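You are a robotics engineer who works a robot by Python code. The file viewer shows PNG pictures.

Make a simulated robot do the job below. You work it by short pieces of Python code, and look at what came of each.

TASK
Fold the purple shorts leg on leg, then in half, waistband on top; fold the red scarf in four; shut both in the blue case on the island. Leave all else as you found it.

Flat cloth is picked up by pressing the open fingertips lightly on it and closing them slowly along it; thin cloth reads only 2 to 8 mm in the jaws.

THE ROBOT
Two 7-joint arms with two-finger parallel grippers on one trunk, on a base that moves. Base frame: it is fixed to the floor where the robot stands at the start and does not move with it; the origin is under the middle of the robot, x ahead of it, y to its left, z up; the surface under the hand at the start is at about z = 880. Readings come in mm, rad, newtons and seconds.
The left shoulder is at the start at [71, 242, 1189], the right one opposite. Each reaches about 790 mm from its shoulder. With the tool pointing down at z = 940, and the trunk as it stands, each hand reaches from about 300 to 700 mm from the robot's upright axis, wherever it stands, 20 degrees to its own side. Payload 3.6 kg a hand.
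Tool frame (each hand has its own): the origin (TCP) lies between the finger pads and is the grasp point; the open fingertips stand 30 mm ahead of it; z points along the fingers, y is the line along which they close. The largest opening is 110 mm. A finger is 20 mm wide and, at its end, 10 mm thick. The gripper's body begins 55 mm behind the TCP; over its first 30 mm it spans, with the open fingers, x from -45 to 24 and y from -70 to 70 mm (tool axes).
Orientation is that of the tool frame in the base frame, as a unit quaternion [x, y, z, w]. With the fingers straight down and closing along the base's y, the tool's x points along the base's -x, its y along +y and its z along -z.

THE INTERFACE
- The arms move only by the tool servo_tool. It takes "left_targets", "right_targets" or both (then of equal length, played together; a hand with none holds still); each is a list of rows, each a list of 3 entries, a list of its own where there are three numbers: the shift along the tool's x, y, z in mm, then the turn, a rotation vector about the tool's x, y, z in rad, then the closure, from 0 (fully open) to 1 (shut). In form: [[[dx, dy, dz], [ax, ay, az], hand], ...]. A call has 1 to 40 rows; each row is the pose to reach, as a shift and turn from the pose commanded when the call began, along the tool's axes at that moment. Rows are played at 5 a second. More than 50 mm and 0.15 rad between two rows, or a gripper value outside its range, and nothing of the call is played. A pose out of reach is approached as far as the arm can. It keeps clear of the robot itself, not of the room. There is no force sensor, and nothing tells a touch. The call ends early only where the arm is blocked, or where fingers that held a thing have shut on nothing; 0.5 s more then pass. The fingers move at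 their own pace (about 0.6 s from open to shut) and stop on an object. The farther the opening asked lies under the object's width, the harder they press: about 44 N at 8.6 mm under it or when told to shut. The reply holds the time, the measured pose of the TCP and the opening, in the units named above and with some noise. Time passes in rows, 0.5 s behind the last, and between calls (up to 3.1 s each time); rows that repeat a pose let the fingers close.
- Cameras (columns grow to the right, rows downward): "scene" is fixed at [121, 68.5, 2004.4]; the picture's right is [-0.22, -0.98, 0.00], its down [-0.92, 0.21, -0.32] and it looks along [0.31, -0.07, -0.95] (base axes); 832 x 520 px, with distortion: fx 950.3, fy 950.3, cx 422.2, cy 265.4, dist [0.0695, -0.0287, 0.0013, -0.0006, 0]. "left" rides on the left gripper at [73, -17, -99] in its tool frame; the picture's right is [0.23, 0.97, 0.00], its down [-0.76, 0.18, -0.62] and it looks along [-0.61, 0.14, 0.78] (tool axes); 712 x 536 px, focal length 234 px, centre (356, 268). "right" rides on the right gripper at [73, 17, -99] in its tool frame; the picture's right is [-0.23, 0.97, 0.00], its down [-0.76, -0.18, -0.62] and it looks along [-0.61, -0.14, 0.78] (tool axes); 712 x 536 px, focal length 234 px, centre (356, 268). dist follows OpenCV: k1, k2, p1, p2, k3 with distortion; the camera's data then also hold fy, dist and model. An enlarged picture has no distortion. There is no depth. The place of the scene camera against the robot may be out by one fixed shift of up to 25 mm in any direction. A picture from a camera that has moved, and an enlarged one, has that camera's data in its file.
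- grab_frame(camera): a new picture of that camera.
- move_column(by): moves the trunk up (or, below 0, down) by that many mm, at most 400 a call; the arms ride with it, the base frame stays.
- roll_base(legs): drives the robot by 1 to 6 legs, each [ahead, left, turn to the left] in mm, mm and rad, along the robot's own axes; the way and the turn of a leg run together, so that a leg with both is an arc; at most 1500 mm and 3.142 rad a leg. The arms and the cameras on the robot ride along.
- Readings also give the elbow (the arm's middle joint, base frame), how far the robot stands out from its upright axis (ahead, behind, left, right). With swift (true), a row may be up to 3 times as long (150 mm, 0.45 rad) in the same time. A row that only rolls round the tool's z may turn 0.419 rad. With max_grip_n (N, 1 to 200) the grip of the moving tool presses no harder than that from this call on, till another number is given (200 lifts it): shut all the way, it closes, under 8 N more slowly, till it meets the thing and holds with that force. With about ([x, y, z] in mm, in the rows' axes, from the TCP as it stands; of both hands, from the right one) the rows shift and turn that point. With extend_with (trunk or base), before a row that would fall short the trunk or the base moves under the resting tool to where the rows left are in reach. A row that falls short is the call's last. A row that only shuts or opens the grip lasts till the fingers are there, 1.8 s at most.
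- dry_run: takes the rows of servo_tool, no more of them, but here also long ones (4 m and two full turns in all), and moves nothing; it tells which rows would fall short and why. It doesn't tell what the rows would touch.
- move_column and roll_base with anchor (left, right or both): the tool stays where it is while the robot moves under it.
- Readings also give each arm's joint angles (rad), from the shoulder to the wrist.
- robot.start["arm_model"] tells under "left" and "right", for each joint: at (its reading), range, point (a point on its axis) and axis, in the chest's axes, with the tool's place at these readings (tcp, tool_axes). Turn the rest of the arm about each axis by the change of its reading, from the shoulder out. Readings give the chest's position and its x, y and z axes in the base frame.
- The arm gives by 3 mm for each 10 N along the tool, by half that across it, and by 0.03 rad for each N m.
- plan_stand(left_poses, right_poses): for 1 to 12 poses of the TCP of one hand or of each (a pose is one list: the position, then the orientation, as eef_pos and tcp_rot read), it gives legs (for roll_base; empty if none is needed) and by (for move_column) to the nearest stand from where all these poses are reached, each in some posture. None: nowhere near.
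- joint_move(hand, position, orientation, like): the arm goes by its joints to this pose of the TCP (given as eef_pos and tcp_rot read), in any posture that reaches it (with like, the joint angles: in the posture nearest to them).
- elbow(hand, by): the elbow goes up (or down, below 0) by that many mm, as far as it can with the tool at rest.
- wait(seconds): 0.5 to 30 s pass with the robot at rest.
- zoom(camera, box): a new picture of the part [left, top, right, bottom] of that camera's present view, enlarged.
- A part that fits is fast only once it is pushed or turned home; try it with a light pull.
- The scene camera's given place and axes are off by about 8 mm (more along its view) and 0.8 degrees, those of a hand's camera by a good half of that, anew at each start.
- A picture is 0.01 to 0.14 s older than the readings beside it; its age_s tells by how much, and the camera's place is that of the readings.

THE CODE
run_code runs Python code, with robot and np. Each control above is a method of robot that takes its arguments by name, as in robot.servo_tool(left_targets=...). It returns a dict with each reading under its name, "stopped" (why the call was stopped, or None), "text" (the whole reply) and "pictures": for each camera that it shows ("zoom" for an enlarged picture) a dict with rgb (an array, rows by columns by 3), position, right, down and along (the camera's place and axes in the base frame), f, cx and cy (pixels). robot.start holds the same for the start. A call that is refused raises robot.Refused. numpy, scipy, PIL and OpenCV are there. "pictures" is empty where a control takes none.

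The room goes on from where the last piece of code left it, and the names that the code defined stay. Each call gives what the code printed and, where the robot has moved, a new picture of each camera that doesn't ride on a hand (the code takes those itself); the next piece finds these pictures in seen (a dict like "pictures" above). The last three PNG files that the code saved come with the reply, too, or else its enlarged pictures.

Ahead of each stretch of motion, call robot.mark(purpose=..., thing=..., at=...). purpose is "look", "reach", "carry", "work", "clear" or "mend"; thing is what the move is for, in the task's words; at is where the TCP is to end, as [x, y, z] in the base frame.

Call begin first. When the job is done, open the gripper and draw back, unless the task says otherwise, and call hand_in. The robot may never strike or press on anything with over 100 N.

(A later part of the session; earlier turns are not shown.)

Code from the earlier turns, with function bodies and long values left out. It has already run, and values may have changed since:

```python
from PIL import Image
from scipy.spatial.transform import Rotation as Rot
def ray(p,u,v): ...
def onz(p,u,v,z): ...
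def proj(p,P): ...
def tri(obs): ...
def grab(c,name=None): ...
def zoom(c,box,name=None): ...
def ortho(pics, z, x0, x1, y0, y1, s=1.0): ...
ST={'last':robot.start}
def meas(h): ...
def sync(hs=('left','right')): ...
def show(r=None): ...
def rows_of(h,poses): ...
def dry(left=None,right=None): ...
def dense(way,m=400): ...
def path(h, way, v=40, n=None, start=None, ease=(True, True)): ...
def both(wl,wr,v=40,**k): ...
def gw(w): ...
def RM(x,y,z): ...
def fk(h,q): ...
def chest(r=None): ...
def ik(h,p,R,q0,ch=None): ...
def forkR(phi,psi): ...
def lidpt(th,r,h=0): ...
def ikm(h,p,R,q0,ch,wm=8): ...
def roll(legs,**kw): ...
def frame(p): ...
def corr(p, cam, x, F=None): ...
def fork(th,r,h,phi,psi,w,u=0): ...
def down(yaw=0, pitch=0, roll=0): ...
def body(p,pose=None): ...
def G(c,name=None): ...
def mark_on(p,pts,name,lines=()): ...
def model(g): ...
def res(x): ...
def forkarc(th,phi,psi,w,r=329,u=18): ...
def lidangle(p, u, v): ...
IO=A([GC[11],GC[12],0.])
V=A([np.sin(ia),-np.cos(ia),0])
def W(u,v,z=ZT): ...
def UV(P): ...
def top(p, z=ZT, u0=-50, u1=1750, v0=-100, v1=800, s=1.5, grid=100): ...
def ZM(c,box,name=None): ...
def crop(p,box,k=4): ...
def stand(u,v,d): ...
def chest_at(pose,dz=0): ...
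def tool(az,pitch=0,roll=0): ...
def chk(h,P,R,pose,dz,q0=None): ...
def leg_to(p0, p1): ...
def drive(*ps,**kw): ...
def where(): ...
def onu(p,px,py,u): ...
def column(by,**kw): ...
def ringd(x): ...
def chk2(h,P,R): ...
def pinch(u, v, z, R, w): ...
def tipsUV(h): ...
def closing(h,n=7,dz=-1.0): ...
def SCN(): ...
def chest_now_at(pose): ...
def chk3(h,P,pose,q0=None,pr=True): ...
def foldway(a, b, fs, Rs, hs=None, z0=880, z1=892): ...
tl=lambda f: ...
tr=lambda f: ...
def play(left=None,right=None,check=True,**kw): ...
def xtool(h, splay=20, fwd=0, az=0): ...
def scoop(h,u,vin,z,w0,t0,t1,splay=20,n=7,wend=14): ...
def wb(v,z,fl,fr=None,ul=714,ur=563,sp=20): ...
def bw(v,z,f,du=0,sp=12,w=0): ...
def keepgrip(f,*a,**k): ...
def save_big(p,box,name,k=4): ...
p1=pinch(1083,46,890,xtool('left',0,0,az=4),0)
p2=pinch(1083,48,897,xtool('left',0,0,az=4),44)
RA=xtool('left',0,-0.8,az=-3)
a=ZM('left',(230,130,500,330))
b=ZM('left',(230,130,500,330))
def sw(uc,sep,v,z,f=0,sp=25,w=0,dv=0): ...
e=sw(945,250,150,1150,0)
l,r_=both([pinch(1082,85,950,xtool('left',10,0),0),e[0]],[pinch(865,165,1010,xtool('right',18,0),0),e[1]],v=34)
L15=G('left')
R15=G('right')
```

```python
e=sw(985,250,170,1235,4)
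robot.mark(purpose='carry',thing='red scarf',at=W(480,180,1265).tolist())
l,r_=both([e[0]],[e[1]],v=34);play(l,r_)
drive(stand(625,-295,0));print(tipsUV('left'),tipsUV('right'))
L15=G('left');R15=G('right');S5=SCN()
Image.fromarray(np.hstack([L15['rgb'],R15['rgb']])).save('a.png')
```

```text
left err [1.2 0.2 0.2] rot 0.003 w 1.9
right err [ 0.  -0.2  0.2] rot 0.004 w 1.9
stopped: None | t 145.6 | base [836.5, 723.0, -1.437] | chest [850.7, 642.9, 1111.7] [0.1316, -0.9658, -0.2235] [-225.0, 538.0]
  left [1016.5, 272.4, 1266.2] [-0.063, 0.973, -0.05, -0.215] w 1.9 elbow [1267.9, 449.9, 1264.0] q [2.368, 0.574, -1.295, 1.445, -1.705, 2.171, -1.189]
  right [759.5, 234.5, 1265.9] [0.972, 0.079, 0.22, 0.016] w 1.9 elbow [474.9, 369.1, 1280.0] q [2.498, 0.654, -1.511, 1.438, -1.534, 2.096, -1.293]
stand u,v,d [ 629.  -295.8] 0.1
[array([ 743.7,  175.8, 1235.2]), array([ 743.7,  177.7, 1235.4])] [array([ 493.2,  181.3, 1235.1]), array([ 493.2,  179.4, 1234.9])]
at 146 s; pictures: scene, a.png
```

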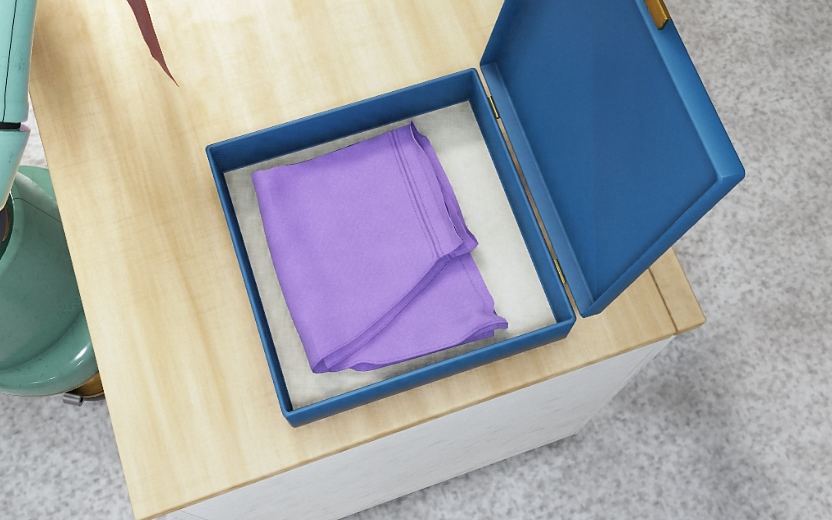

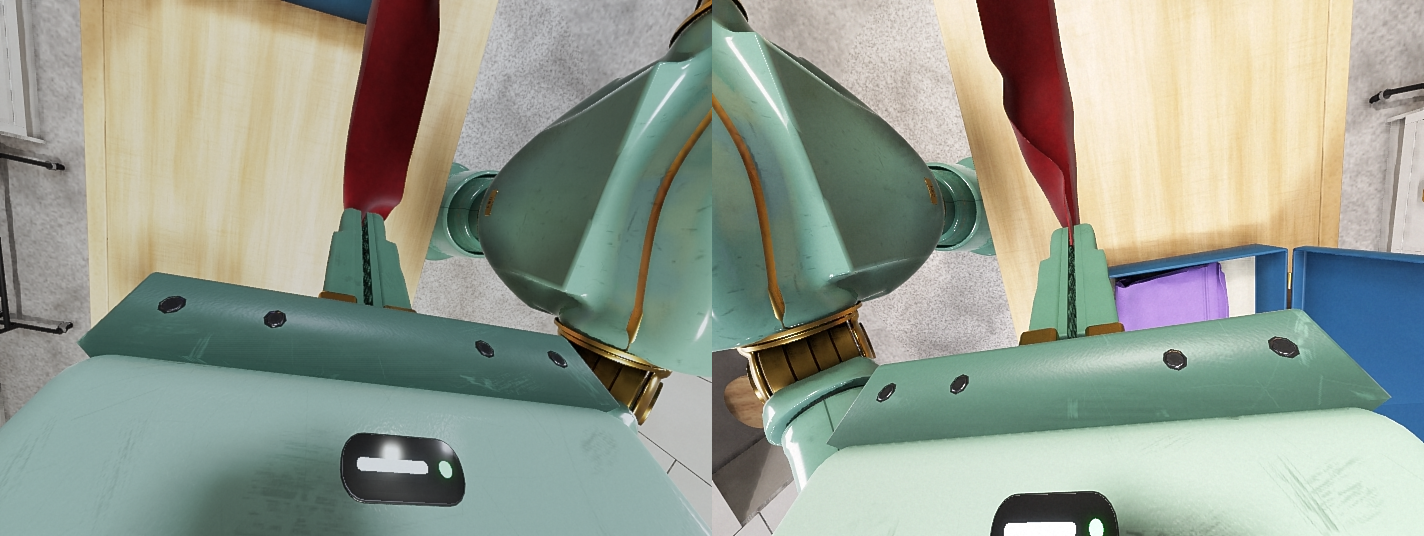

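```python
for z in (885,900,930,960,990): print(z,UV(onz(S5,179,87,z)),UV(onz(S5,143,0,z+100)))
zoom('scene',(60,0,260,125),'a');zoom('right',(230,0,470,260),'b');zoom('left',(260,0,500,260),'c');
```

```text
885 [513.8 185.9 885. ] [581.5 182.7 985. ]
900 [504.6 187.  900. ] [ 570.4  184.  1000. ]
930 [486.2 189.1 930. ] [ 548.2  186.4 1030. ]
960 [467.8 191.2 960. ] [ 525.9  188.8 1060. ]
990 [449.4 193.4 990. ] [ 503.7  191.3 1090. ]
at 146 s; pictures: a.png, b.png, c.png
```

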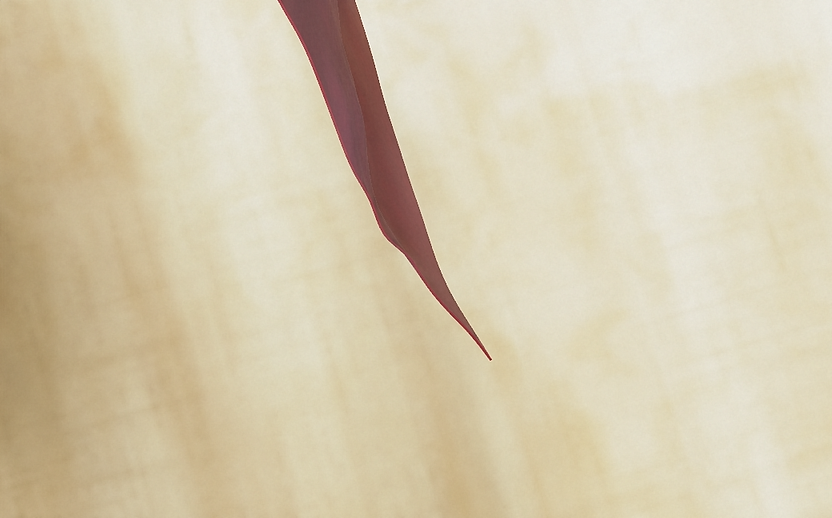

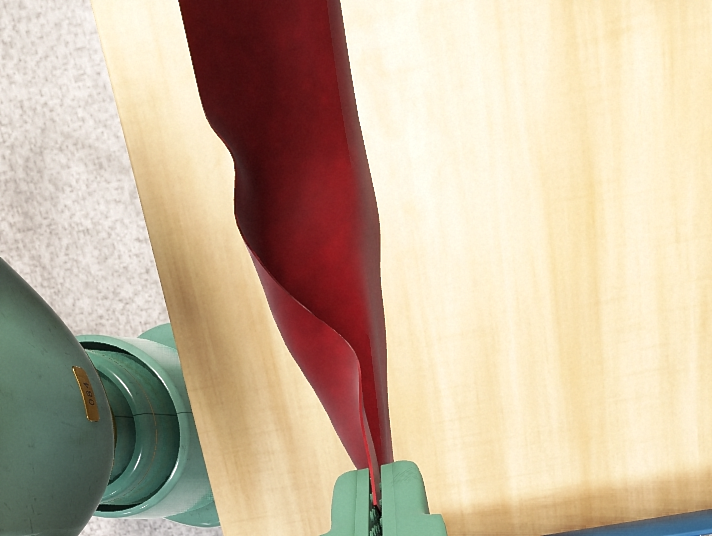

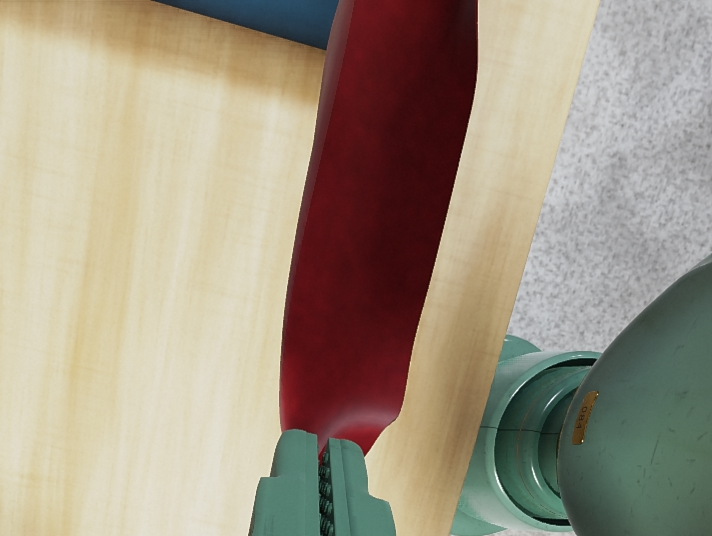

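```python
ways=[sw(635,252,330,1225,20),sw(640,252,410,1190,28),sw(640,252,385,1135,25),sw(640,252,310,1055,18),sw(640,252,225,985,12),sw(640,252,175,945,10)]
l,r_=both([w[0] for w in ways],[w[1] for w in ways],v=36)
robot.mark(purpose='work',thing='red scarf',at=ways[-1][1][0].tolist())
play(l,r_);print(tipsUV('left'),tipsUV('right'))
L15=G('left');R15=G('right');S5=SCN()
Image.fromarray(np.hstack([L15['rgb'],R15['rgb']])).save('a.png')
Image.fromarray(np.hstack([top(x,z=881,u0=400,u1=880,v0=60,v1=560,s=.8,grid=50) for x in (L15,R15,S5)])).save('c.png')
```

```text
left err [-0.1  0.4 -0.4] rot 0.004 w 1.9
right err [-0.5  0.4 -0.2] rot 0.008 w 1.9
[array([766. , 173.7, 944.4]), array([766. , 175.6, 944.7])] [array([513.5, 175.7, 945. ]), array([513.5, 173.8, 944.6])]
at 150 s; pictures: scene, a.png, c.png
```

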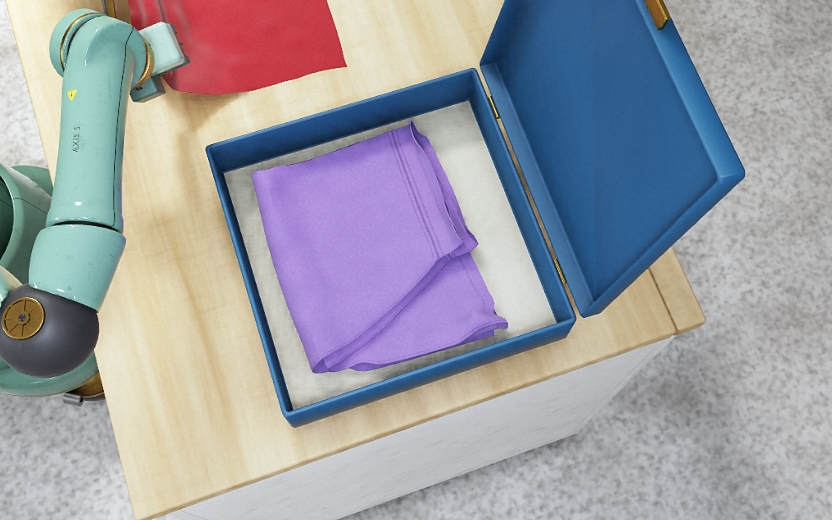

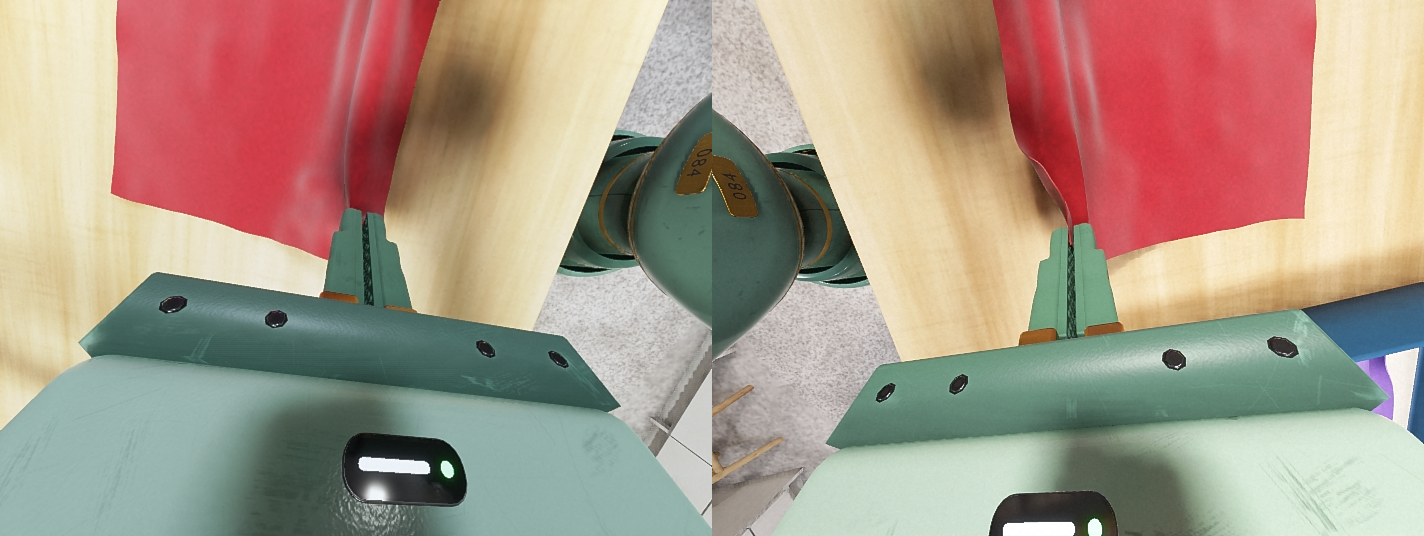

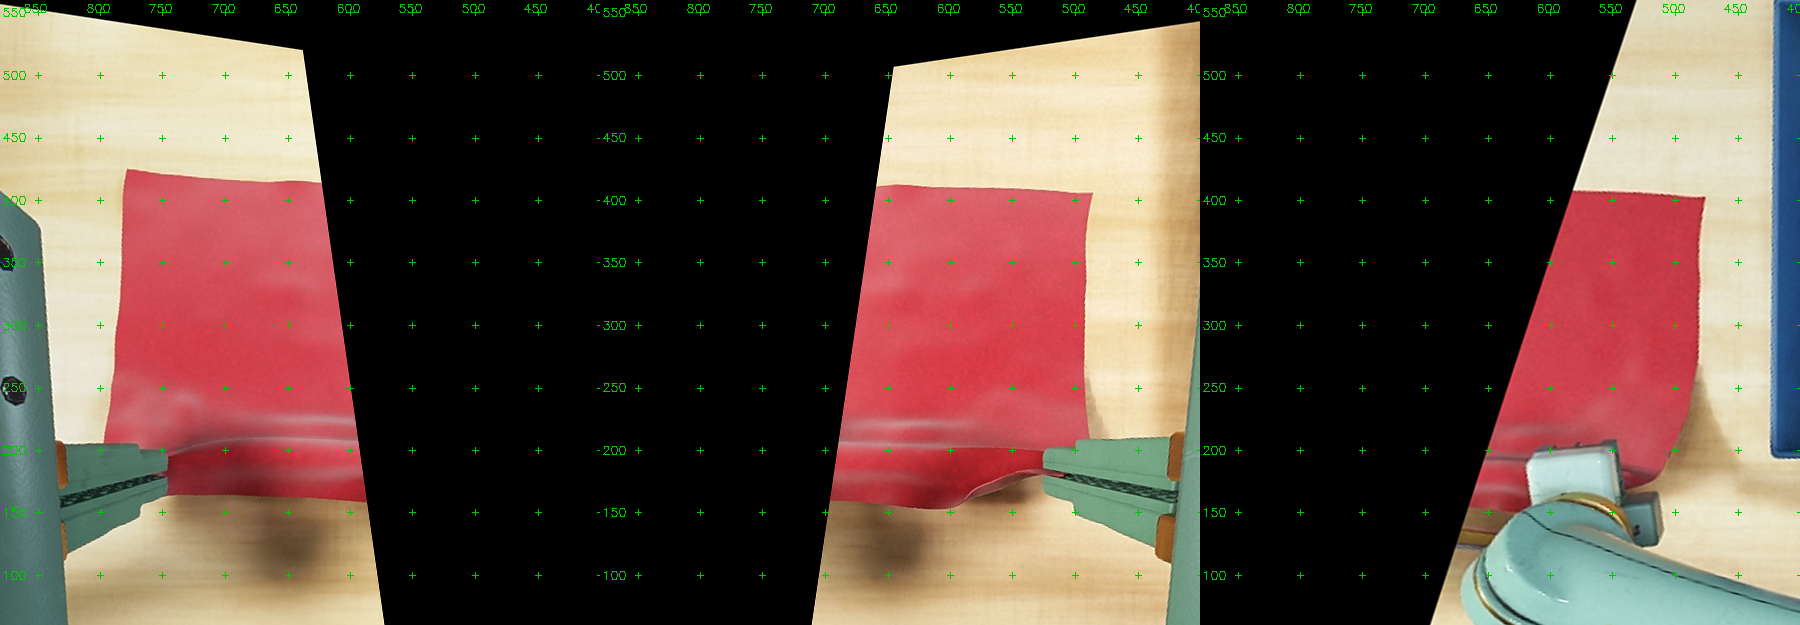

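```python
ways=[sw(639,253,215,975,8,dv=2),sw(637,253,268,984,6,dv=4),sw(635,254,322,960,5,dv=6),sw(633,254,364,921,5,dv=7),sw(632,255,384,896,5,dv=7)]
l,r_=both([w[0] for w in ways],[w[1] for w in ways],v=26)
robot.mark(purpose='work',thing='red scarf',at=ways[-1][1][0].tolist())
play(l,r_);print(tipsUV('left'),tipsUV('right'))
L15=G('left');R15=G('right');S5=SCN()
Image.fromarray(np.hstack([L15['rgb'],R15['rgb']])).save('a.png')
Image.fromarray(np.hstack([top(x,z=883,u0=440,u1=840,v0=200,v1=500,s=.6,grid=50) for x in (L15,R15,S5)])).save('c.png')
```

```text
left err [-0.2  0.2  0.2] rot 0.006 w 1.9
right err [-1.4  0.2 -0.4] rot 0.002 w 1.9
[array([759.4, 389.9, 896.2]), array([759.4, 391.8, 896.3])] [array([503.1, 377.6, 895.7]), array([503.1, 375.7, 895.5])]
at 153 s; pictures: scene, a.png
```

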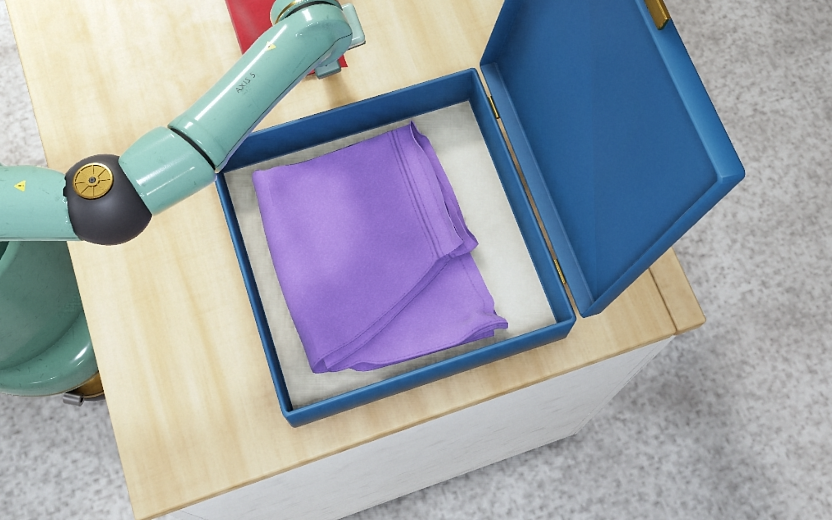

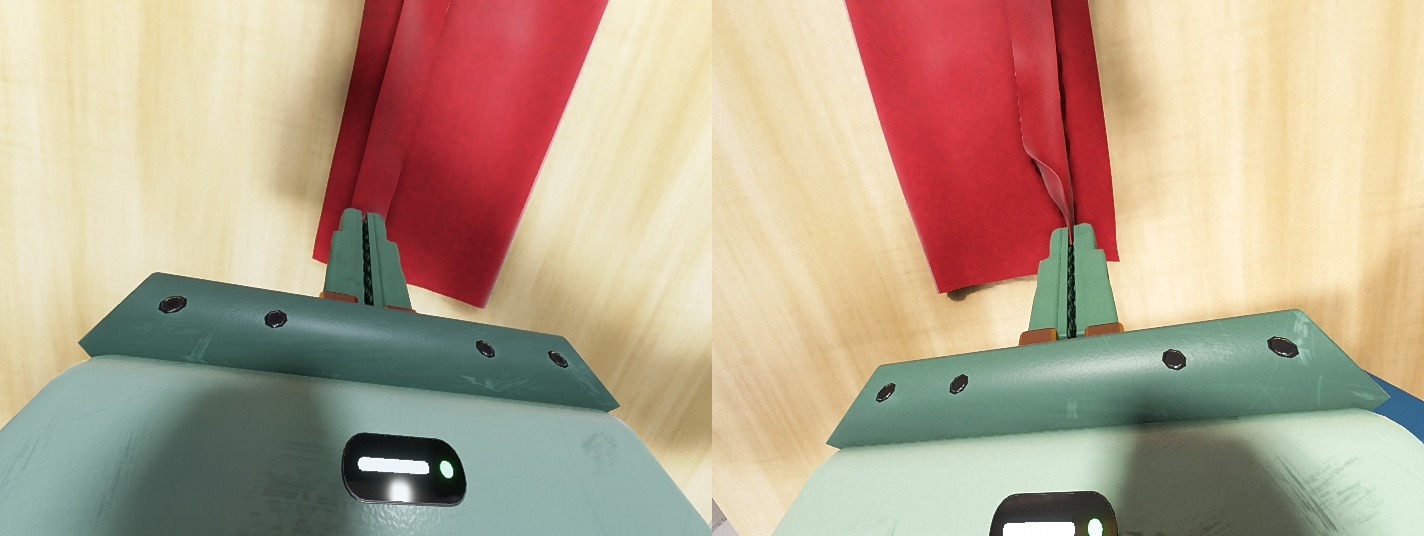

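```python
Image.fromarray(np.hstack([top(x,z=883,u0=440,u1=840,v0=200,v1=500,s=.6,grid=50) for x in (L15,R15)])).save('d.png')
print('L far',UV(onz(L15,313,258,880)),'fold',UV(onz(L15,485,308,886)));print('R far',UV(onz(R15,406,262,880)),'fold',UV(onz(R15,228,293,886)))
```

```text
L far [780.5 423.1 880. ] fold [791. 292. 886.]
R far [486.4 408.2 880. ] fold [490.7 279.3 886. ]
at 153 s; pictures: d.png
```

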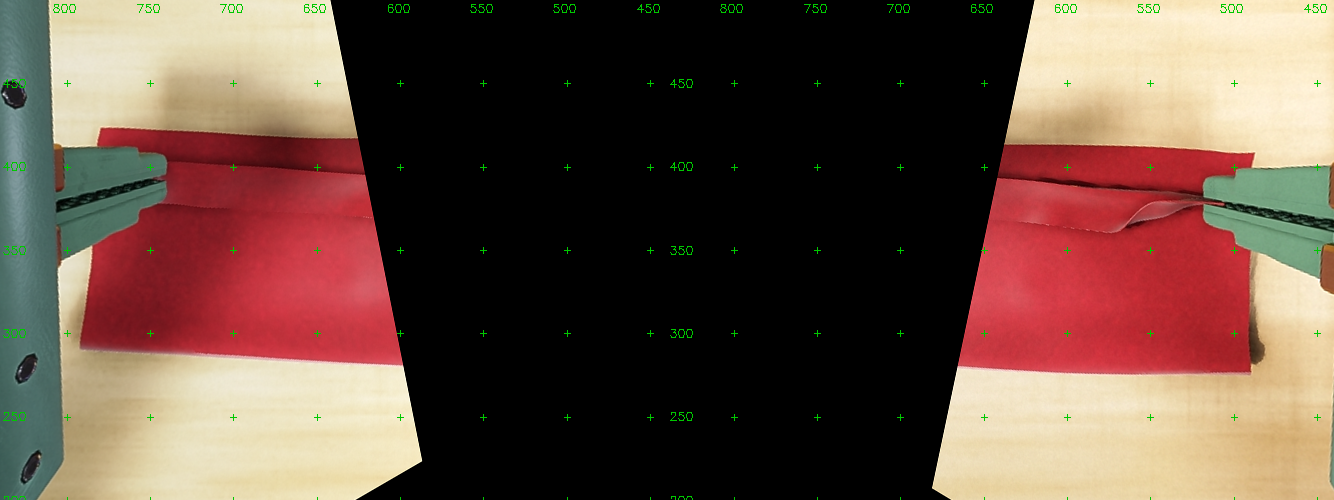

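```python
d0=sw(632,254,388,887,6,dv=7);o=sw(632,252,407,890,13,dv=7,w=44)
robot.mark(purpose='work',thing='red scarf',at=o[1][0].tolist())
l=[d0[0]]+path('left',[o[0]],n=4,start=d0[0]);r_=[d0[1]]+path('right',[o[1]],n=4,start=d0[1])
play(l,r_);print(tipsUV('left'),tipsUV('right'))
L15=G('left');R15=G('right')
Image.fromarray(np.hstack([L15['rgb'],R15['rgb']])).save('a.png')
Image.fromarray(np.hstack([top(x,z=883,u0=440,u1=840,v0=200,v1=500,s=.6,grid=50) for x in (L15,R15)])).save('b.png')
```

```text
left err [ 0.3 -0.3  0.6] rot 0.003 w 44.0
right err [-1.7 -0.2  0.1] rot 0.005 w 44.4
[array([758.3, 392.9, 885.6]), array([758.3, 435.8, 895.6])] [array([504.4, 421.6, 895.1]), array([504.4, 378.4, 885.1])]
at 155 s; pictures: scene, a.png, b.png
```

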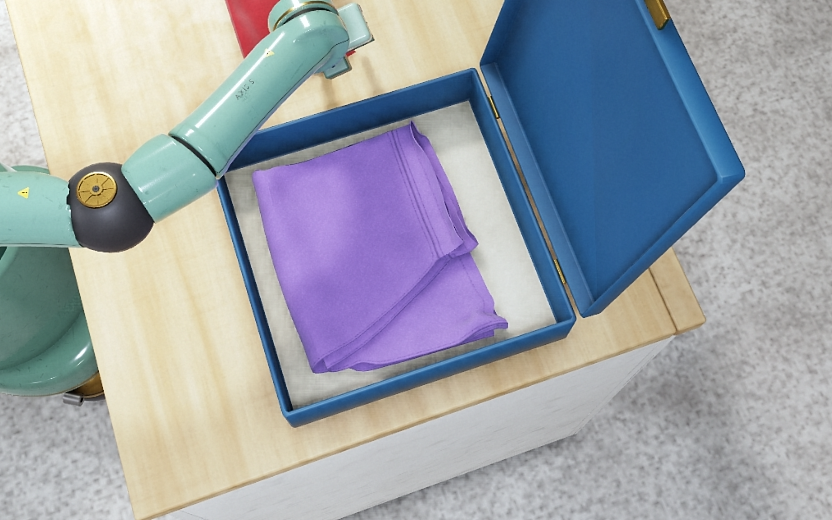

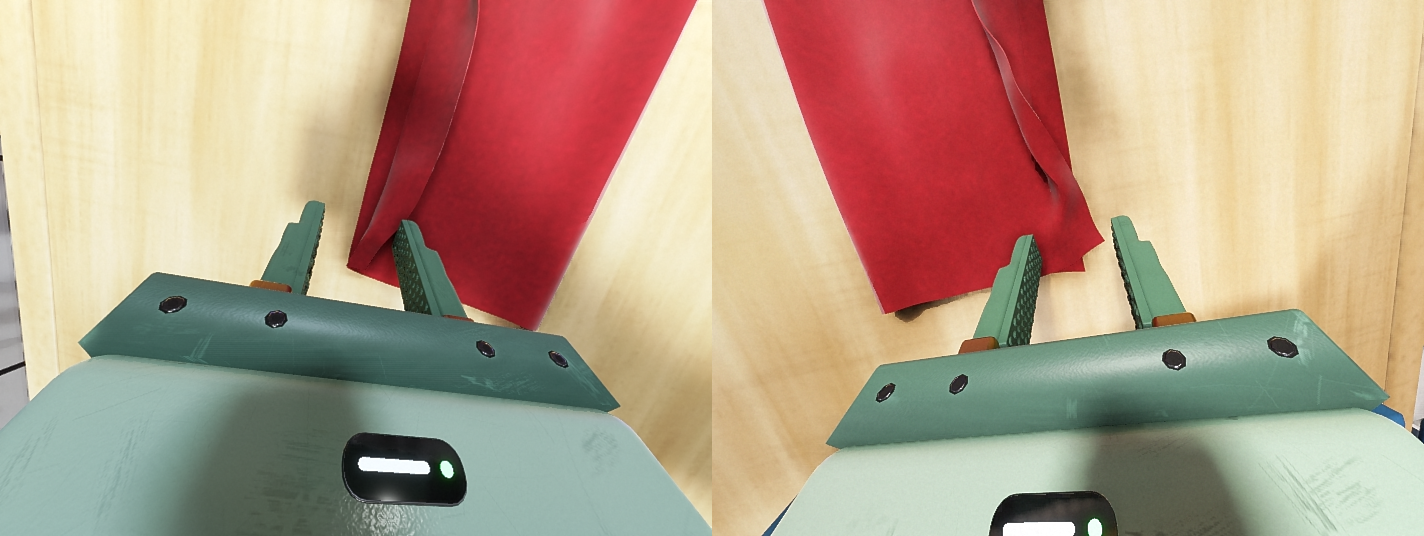

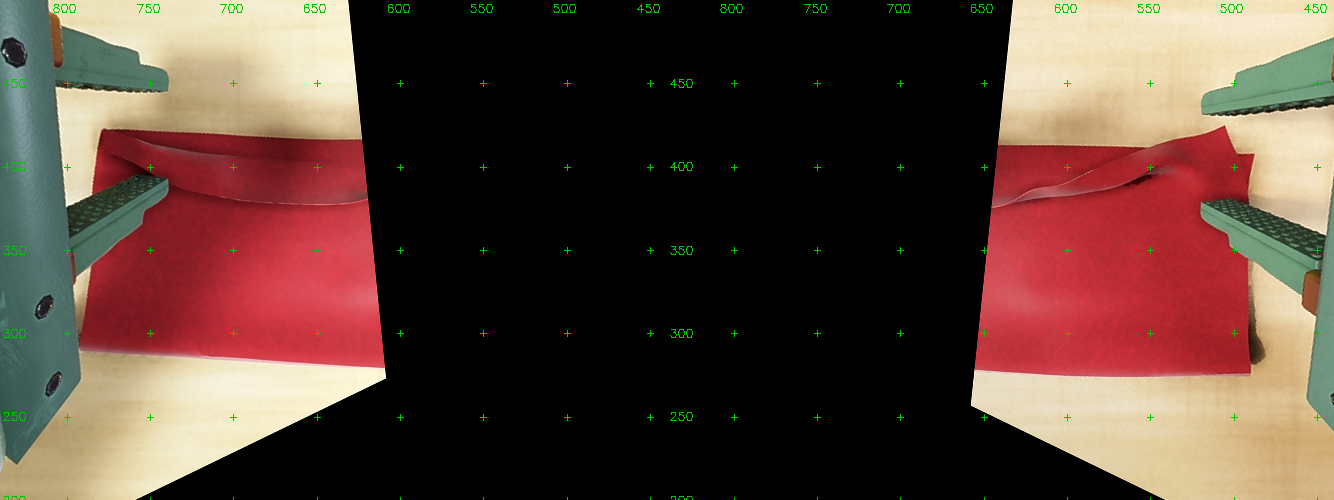

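```python
a=ZM('left',(320,110,500,300),'a');b=ZM('right',(230,0,430,290),'b')
```

```text
at 155 s; pictures: a.png, b.png
```

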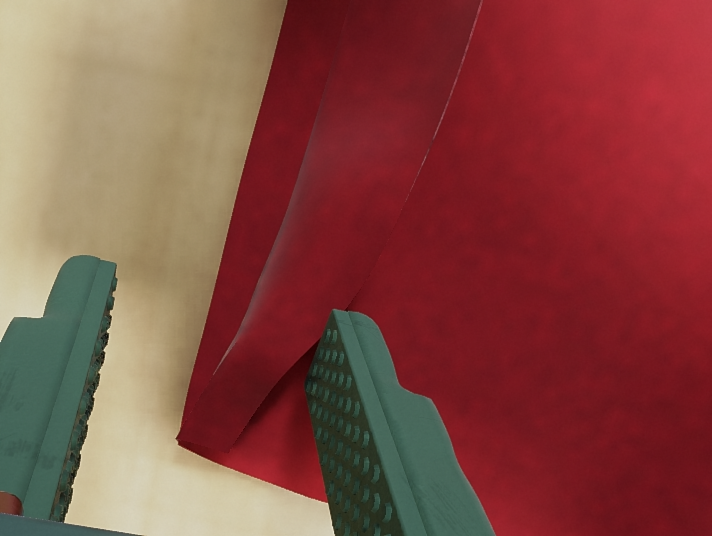

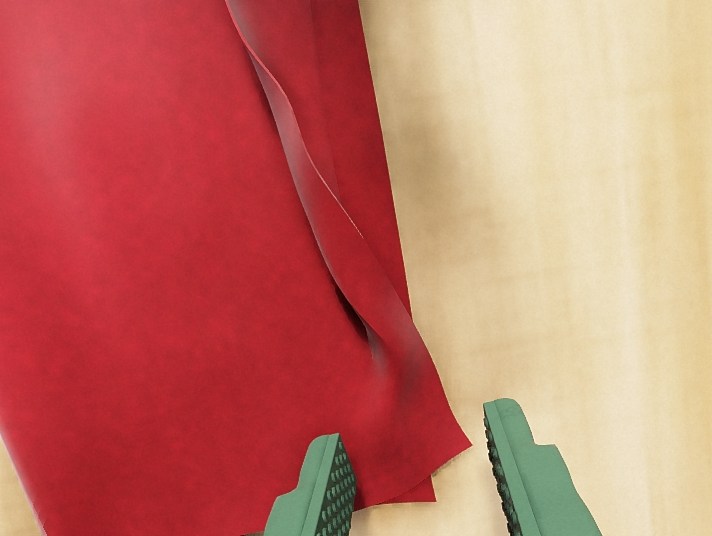

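```python
def brush(h,u,v,z,f,w=26,sp=25):
    # (u,v,z): the rear finger's pad edge
    t=np.radians(f);return pinch(u,v+w/2*np.cos(t),z+w/2*np.sin(t),xtool(h,sp,f),w)
r1=[brush('right',530,366,893,12),brush('right',600,358,892,12),brush('right',618,362,883,13)]
rr=path('right',r1,v=30)
ll=path('left',[brush('left',756,391,883,13)],n=len(rr))
r2=path('right',[brush('right',618,422,884,19)],n=5,start=r1[-1]);l2=path('left',[brush('left',728,428,884,19)],n=5,start=ll[-1])
robot.mark(purpose='work',thing='red scarf',at=r2[-1][0].tolist())
play(ll+l2,rr+r2)
L15=G('left');R15=G('right')
Image.fromarray(np.hstack([L15['rgb'],R15['rgb']])).save('a.png')
Image.fromarray(np.hstack([top(x,z=883,u0=440,u1=840,v0=200,v1=500,s=.6,grid=50) for x in (L15,R15)])).save('b.png')
```

```text
left err [ 0.3  0.  -0.1] rot 0.006 w 27.0
right err [-0.7 -0.1  0.1] rot 0.006 w 26.3
at 158 s; pictures: scene, a.png, b.png
```

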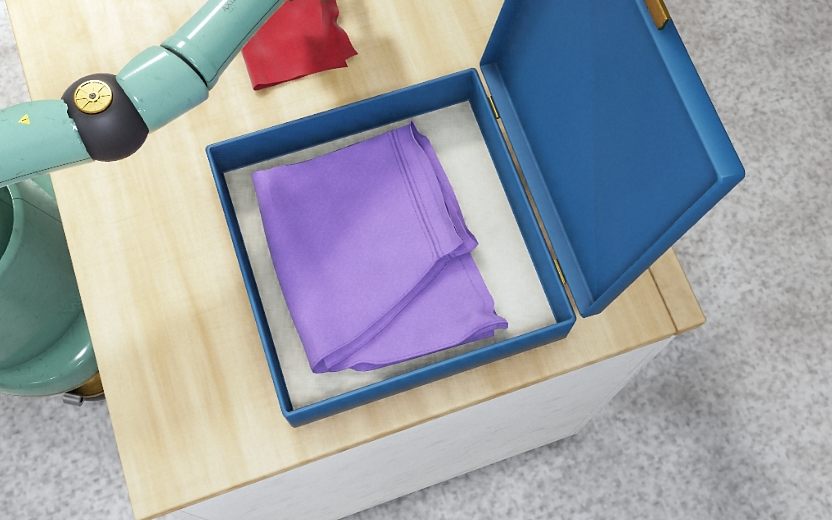

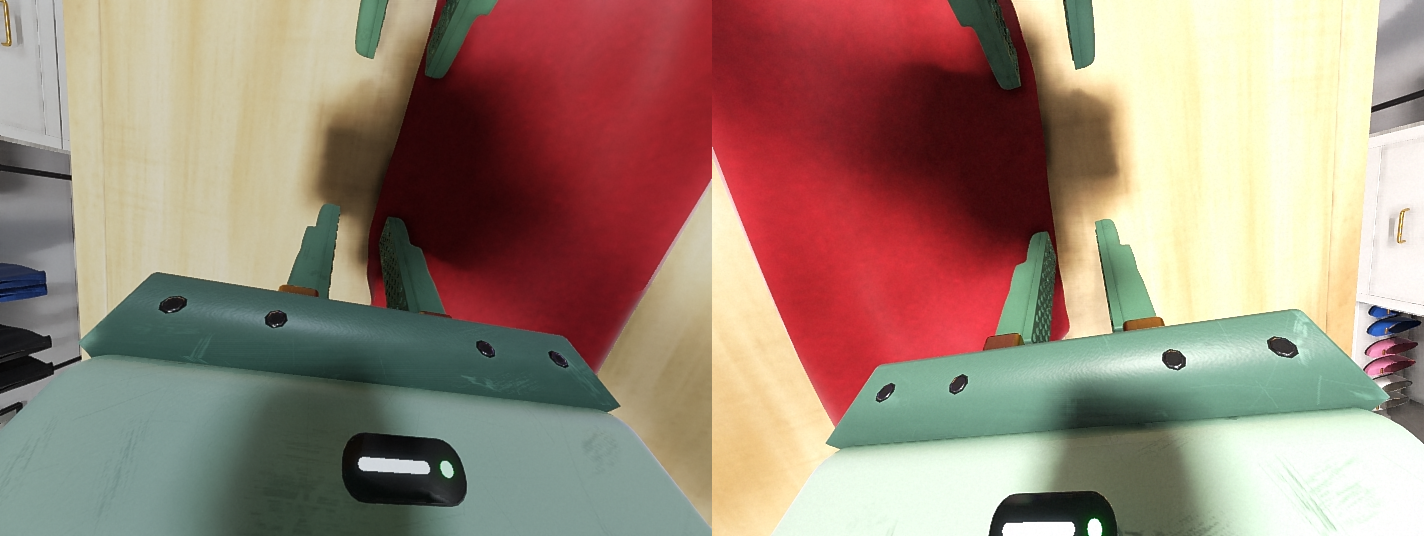

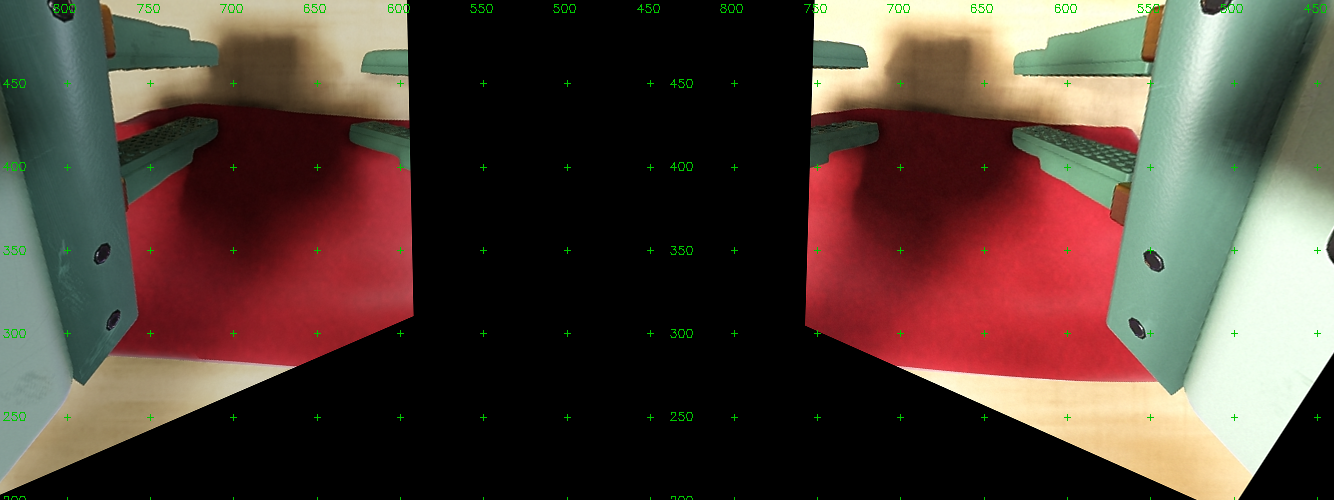

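```python
wl=[pinch(735,430,925,xtool('left',22,18),30),pinch(800,330,1050,tool(35,4),44)]
wr=[pinch(610,425,925,xtool('right',22,18),30),pinch(440,130,1090,tool(-35,4),44)]
l,r_=both(wl,wr,v=44)
robot.mark(purpose='clear',thing='red scarf',at=wl[-1][0].tolist())
play(l,r_)
robot.mark(purpose='reach',thing='red scarf',at=W(690,330,1080).tolist())
drive(stand(520,-292,0));print(tipsUV('left'),tipsUV('right'))
L16=G('left','a');S6=SCN()
Image.fromarray(np.hstack([top(x,z=882,u0=440,u1=840,v0=200,v1=500,s=.6,grid=50) for x in (L16,S6)])).save('b.png')
```

```text
left err [ 0.4  0.1 -0.2] rot 0.005 w 42.9
right err [-0.8  0.3 -0.4] rot 0.008 w 43.3
stopped: None | t 162.8 | base [729.8, 705.9, -1.438] | chest [741.8, 624.3, 1111.4] [0.1314, -0.9657, -0.224] [-225.0, 539.0]
  left [981.6, 104.7, 1080.4] [0.4, 0.916, -0.016, 0.032] w 42.9 elbow [1098.2, 372.8, 1229.1] q [2.236, 0.34, -1.847, 1.058, -1.897, 2.025, -2.529]
  right [594.2, 255.4, 1120.5] [0.856, 0.516, -0.03, 0.018] w 43.3 elbow [332.0, 367.8, 1269.1] q [2.557, 0.778, -1.803, 1.979, -1.721, 2.056, -2.058]
stand u,v,d [ 520.9 -292.8] 0.1
[array([ 707.4,  321.5, 1050. ]), array([ 672.3,  346.2, 1050.2])] [array([ 346.7,  146.1, 1090.2]), array([ 311.4,  121.1, 1090.2])]
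at 163 s; pictures: scene, a.png, b.png
```

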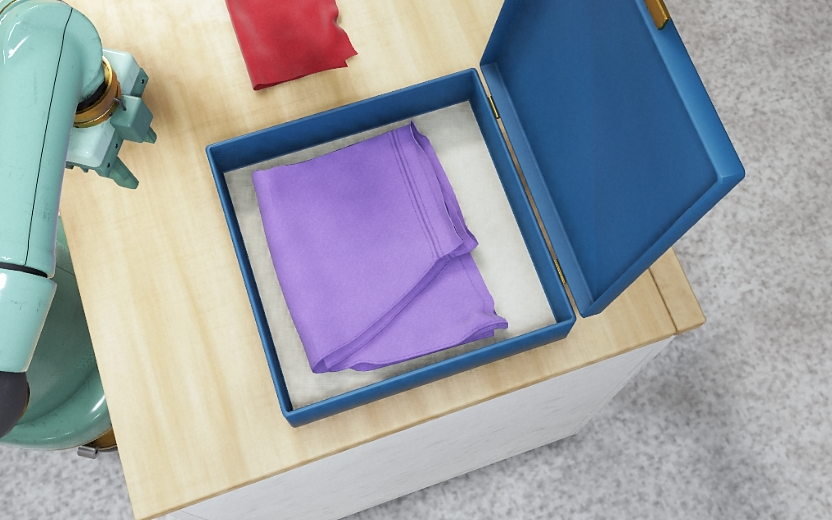

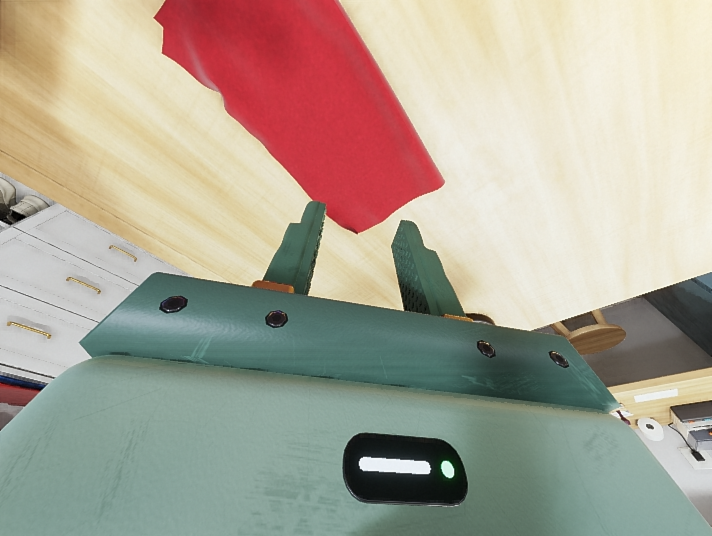

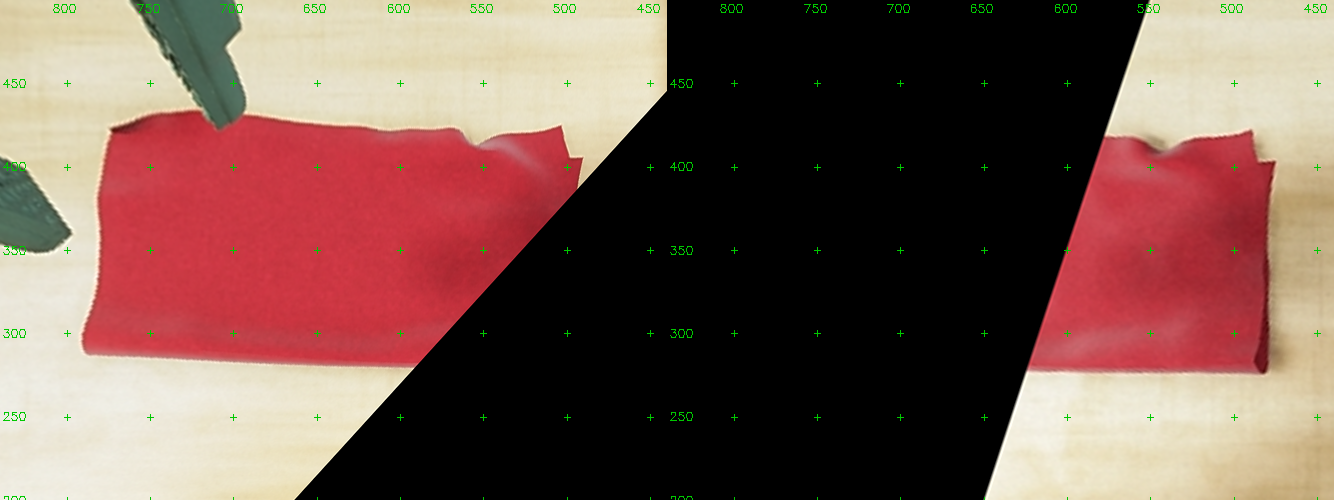

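```python
RS2=tool(-3,0,-1.3)
pl=pinch(765,356,908,RS2,44)
robot.mark(purpose='reach',thing='red scarf',at=pl[0].tolist())
play(left=path('left',[pinch(750,350,975,tool(8,1,-1),44),pl],v=38));print(tipsUV('left'))
L16=G('left');ZM('left',(200,60,560,330),'a')
Image.fromarray(top(L16,z=881,u0=660,u1=860,v0=260,v1=460,s=.3,grid=20)).save('b.png')
```

```text
Traceback (most recent call last):
  File "code73", line 5, in <module>
    play(left=path('left',[pinch(750,350,975,tool(8,1,-1),44),pl],v=38));print(tipsUV('left'))
    ~~~~^^^^^^^^^^^^^^^^^^^^^^^^^^^^^^^^^^^^^^^^^^^^^^^^^^^^^^^^^^^^^^^^
  File "code36", line 9, in play
    if 'every row is in reach' not in t: raise RuntimeError('not played: '+t)
                                         ^^^^^^^^^^^^^^^^^^^^^^^^^^^^^^^^^^^^
RuntimeError: not played: left hand would fall short: row 6, 7, 8, 9 (row 6: joint 7 at its end (1 is at the shoulder); short by 6.0 mm and 0.035 rad; another posture of the arm reaches the last pose; with extend_with the robot looks for a place from which the rows are in reach)
at 163 s; pictures: scene
```

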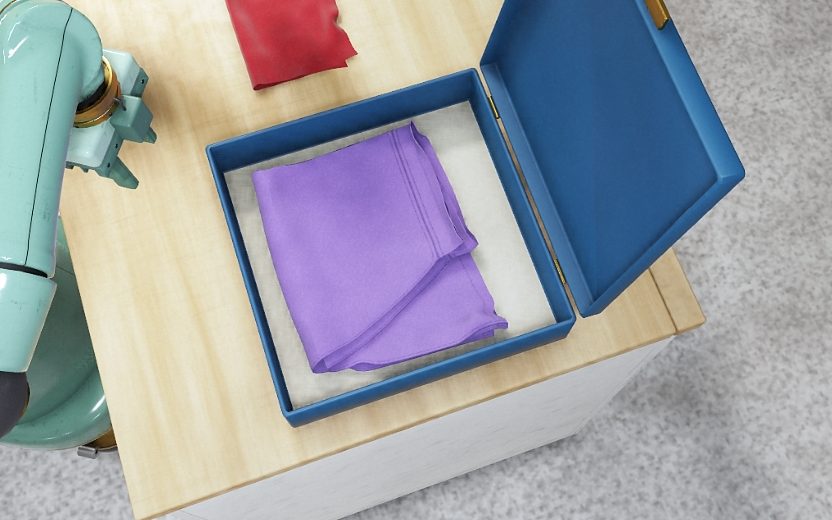

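```python
cur=ST['last']['robot x, y, heading']
for az,pit in [(-3,0),(0,6),(0,10),(4,6),(0,14)]:
    S_=[pinch(750,350,975,tool(12,pit/2,-1),44),pinch(765,356,908,tool(az,pit,-1),44),pinch(765,356,877,tool(az,pit,-1),44),pinch(640,350,980,tool(az,pit+4,8),0),pinch(528,345,890,tool(az,20,22),0)]
    print(az,pit,dry(left=path('left',S_,v=48))['text'][:160]);q=None
    for P in S_[2:]: q=chk3('left',P,cur,q)[0]
```

```text
-3 0 left hand would fall short: row 5, 6, 7, 8, 9, 10 (row 5: joint 7 at its end (1 is at the shoulder); short by 16.0 mm and 0.07 rad; another posture of the arm r
   left [765.5 356.  907. ] err 24 [2.09, 0.48, -2.18, 1.21, -1.57, 1.42, -2.98] m 0.02 j7 elb [ 888.5   87.1 1174.8] wr [ 760.4  333.7 1093.6]
   left [ 635.7  352.7 1010. ] err 6 [2.24, 0.11, -2.18, 1.01, -1.57, 1.7, -2.98] m 0.02 j7 elb [ 775.6   96.8 1227.6] wr [ 610.2  332.2 1196. ]
   left [516.8 343.4 919.2] err 0 [1.91, -0.2, -1.91, 0.88, -2.32, 1.85, -2.63] m 0.20 j2 elb [ 677.   107.7 1132.9] wr [ 449.   279.4 1084.8]
0 6 every row is in reach
   left [765.5 360.3 907.6] err 0 [2.06, 0.5, -2.12, 1.17, -1.63, 1.41, -2.98] m 0.02 j7 elb [ 891.6   87.7 1166.3] wr [ 768.8  340.4 1096.6]
   left [ 635.8  353.7 1010.8] err 0 [2.27, 0.14, -2.17, 1.09, -1.61, 1.61, -2.83] m 0.18 j7 elb [ 784.5   93.6 1233.9] wr [ 609.4  321.  1196.1]
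   left [516.8 343.9 919.2] err 0 [1.9, -0.22, -1.9, 0.83, -2.34, 1.88, -2.62] m 0.18 j2 elb [ 669.7  105.8 1129.2] wr [ 445.7  283.7 1084.8]
0 10 every row is in reach
   left [765.5 359.7 908.1] err 0 [2.09, 0.53, -2.14, 1.26, -1.65, 1.31, -2.88] m 0.12 j7 elb [ 901.8   81.4 1172.5] wr [ 768.8  326.6 1095.2]
   left [ 635.8  351.5 1011. ] err 0 [2.29, 0.17, -2.17, 1.2, -1.64, 1.52, -2.71] m 0.29 j7 elb [ 795.1   89.2 1241.3] wr [ 609.4  306.  1193.6]
   left [516.8 343.9 919.2] err 0 [1.9, -0.22, -1.91, 0.83, -2.33, 1.88, -2.62] m 0.18 j2 elb [ 669.6  105.7 1129.5] wr [ 445.7  283.7 1084.8]
4 6 every row is in reach
   left [765.8 360.3 907.6] err 0 [2.06, 0.5, -2.12, 1.17, -1.64, 1.41, -2.91] m 0.09 j7 elb [ 891.4   87.8 1166.1] wr [ 767.8  340.2 1096.6]
   left [ 636.1  354.  1010.8] err 0 [2.26, 0.13, -2.17, 1.07, -1.62, 1.63, -2.78] m 0.23 j7 elb [ 781.2   94.5 1232.3] wr [ 607.5  323.2 1196.1]
   left [516.7 344.7 919.2] err 0 [1.89, -0.26, -1.9, 0.75, -2.36, 1.92, -2.63] m 0.14 j2 elb [ 659.1  102.5 1124.2] wr [ 441.7  289.5 1084.8]
0 14 every row is in reach
   left [765.5 357.5 908.3] err 0 [2.11, 0.57, -2.16, 1.36, -1.69, 1.22, -2.77] m 0.23 j7 elb [ 912.2   74.7 1177.3] wr [ 768.9  311.5 1092.6]
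   left [ 635.8  349.4 1011. ] err 0 [2.31, 0.21, -2.15, 1.29, -1.72, 1.47, -2.59] m 0.41 j7 elb [ 806.1   86.1 1244.8] wr [ 609.4  291.3 1190. ]
   left [516.8 343.9 919.2] err 0 [1.9, -0.22, -1.91, 0.83, -2.34, 1.88, -2.62] m 0.18 j2 elb [ 669.7  105.7 1129.3] wr [ 445.7  283.7 1084.8]
at 163 s; pictures: scene
```

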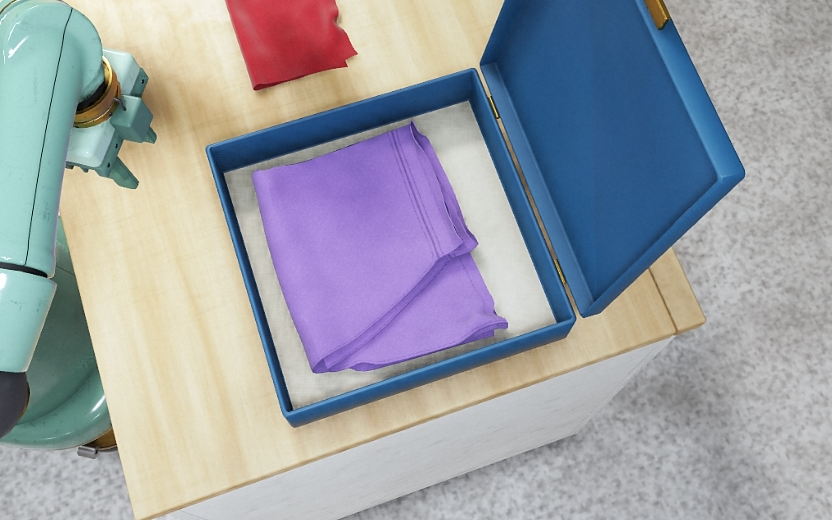

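```python
def ltool(lean,pit=11,az=-1):
    # jaws along the island; lean>0 turns the finger tips toward +u (the hand leads toward the case)
    return Rot.from_rotvec(V*np.radians(lean))*tool(az,pit)
print(UV(IO+ltool(20).apply([0,0,100])))
pl=pinch(765,351,906,ltool(-1.3),44)
robot.mark(purpose='reach',thing='red scarf',at=pl[0].tolist())
play(left=path('left',[pinch(745,346,975,tool(12,8,-1),44),pl],v=38));print(tipsUV('left'))
L16=G('left');ZM('left',(200,60,560,330),'a')
Image.fromarray(top(L16,z=881,u0=660,u1=860,v0=260,v1=460,s=.3,grid=20)).save('b.png')
```

```text
[ 33.3  19.1 -92.4]
left err [-0.8 -0.1 -0.2] rot 0.005 w 42.9
[array([785.8, 351.3, 905.4]), array([742.9, 350.7, 906.2])]
at 165 s; pictures: scene, a.png, b.png
```

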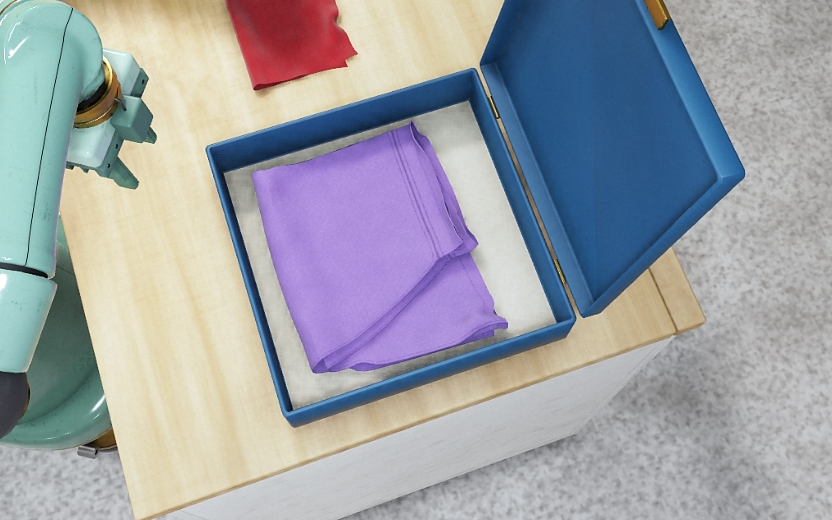

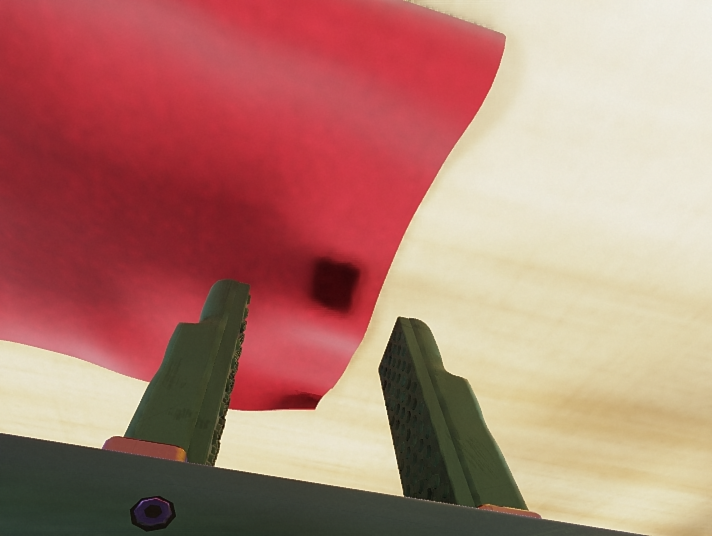

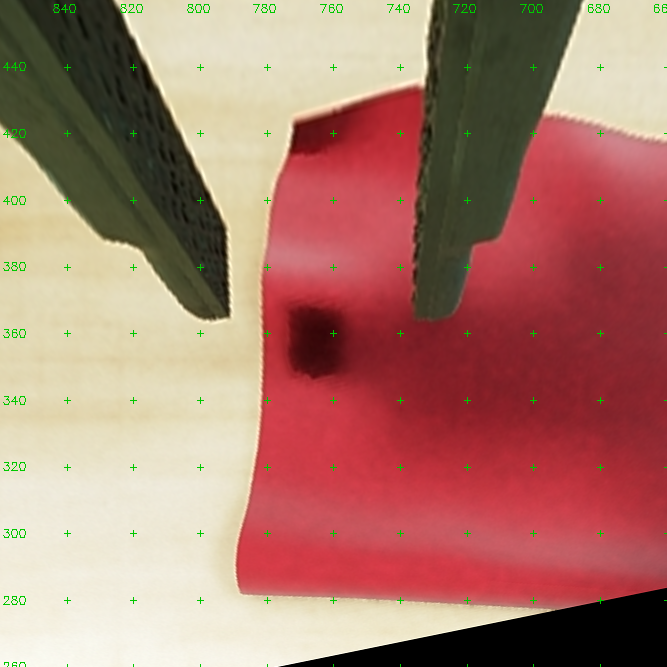

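```python
pl=pinch(764,347,875.5,ltool(-1.2),44)
robot.mark(purpose='reach',thing='red scarf',at=pl[0].tolist())
play(left=path('left',[pl],v=15));print(tipsUV('left'))
a=ZM('left',(230,130,500,330))
rows=[]
for i in range(1,7):
    w=43*(1-i/6);p,R,_=pinch(742.5+max(w,4)/2,347,875.5,ltool(-1.2-2*i/6),w);rows.append((p,R,gw(w)))
play(left=rows+[rows[-1]]);print(tipsUV('left'))
b=ZM('left',(230,130,500,330))
Image.fromarray(np.hstack([a['rgb'],b['rgb']])).save('a.png')
```

```text
left err [0.2 0.1 1.5] rot 0.003 w 42.9
[array([785.7, 347.3, 876.6]), array([742.8, 346.6, 877.4])]
left err [ 0.7 -0.4  1.3] rot 0.008 w 2.2
[array([746.5, 347.4, 876.7]), array([744.3, 347.4, 876.8])]
at 167 s; pictures: scene, a.png
```

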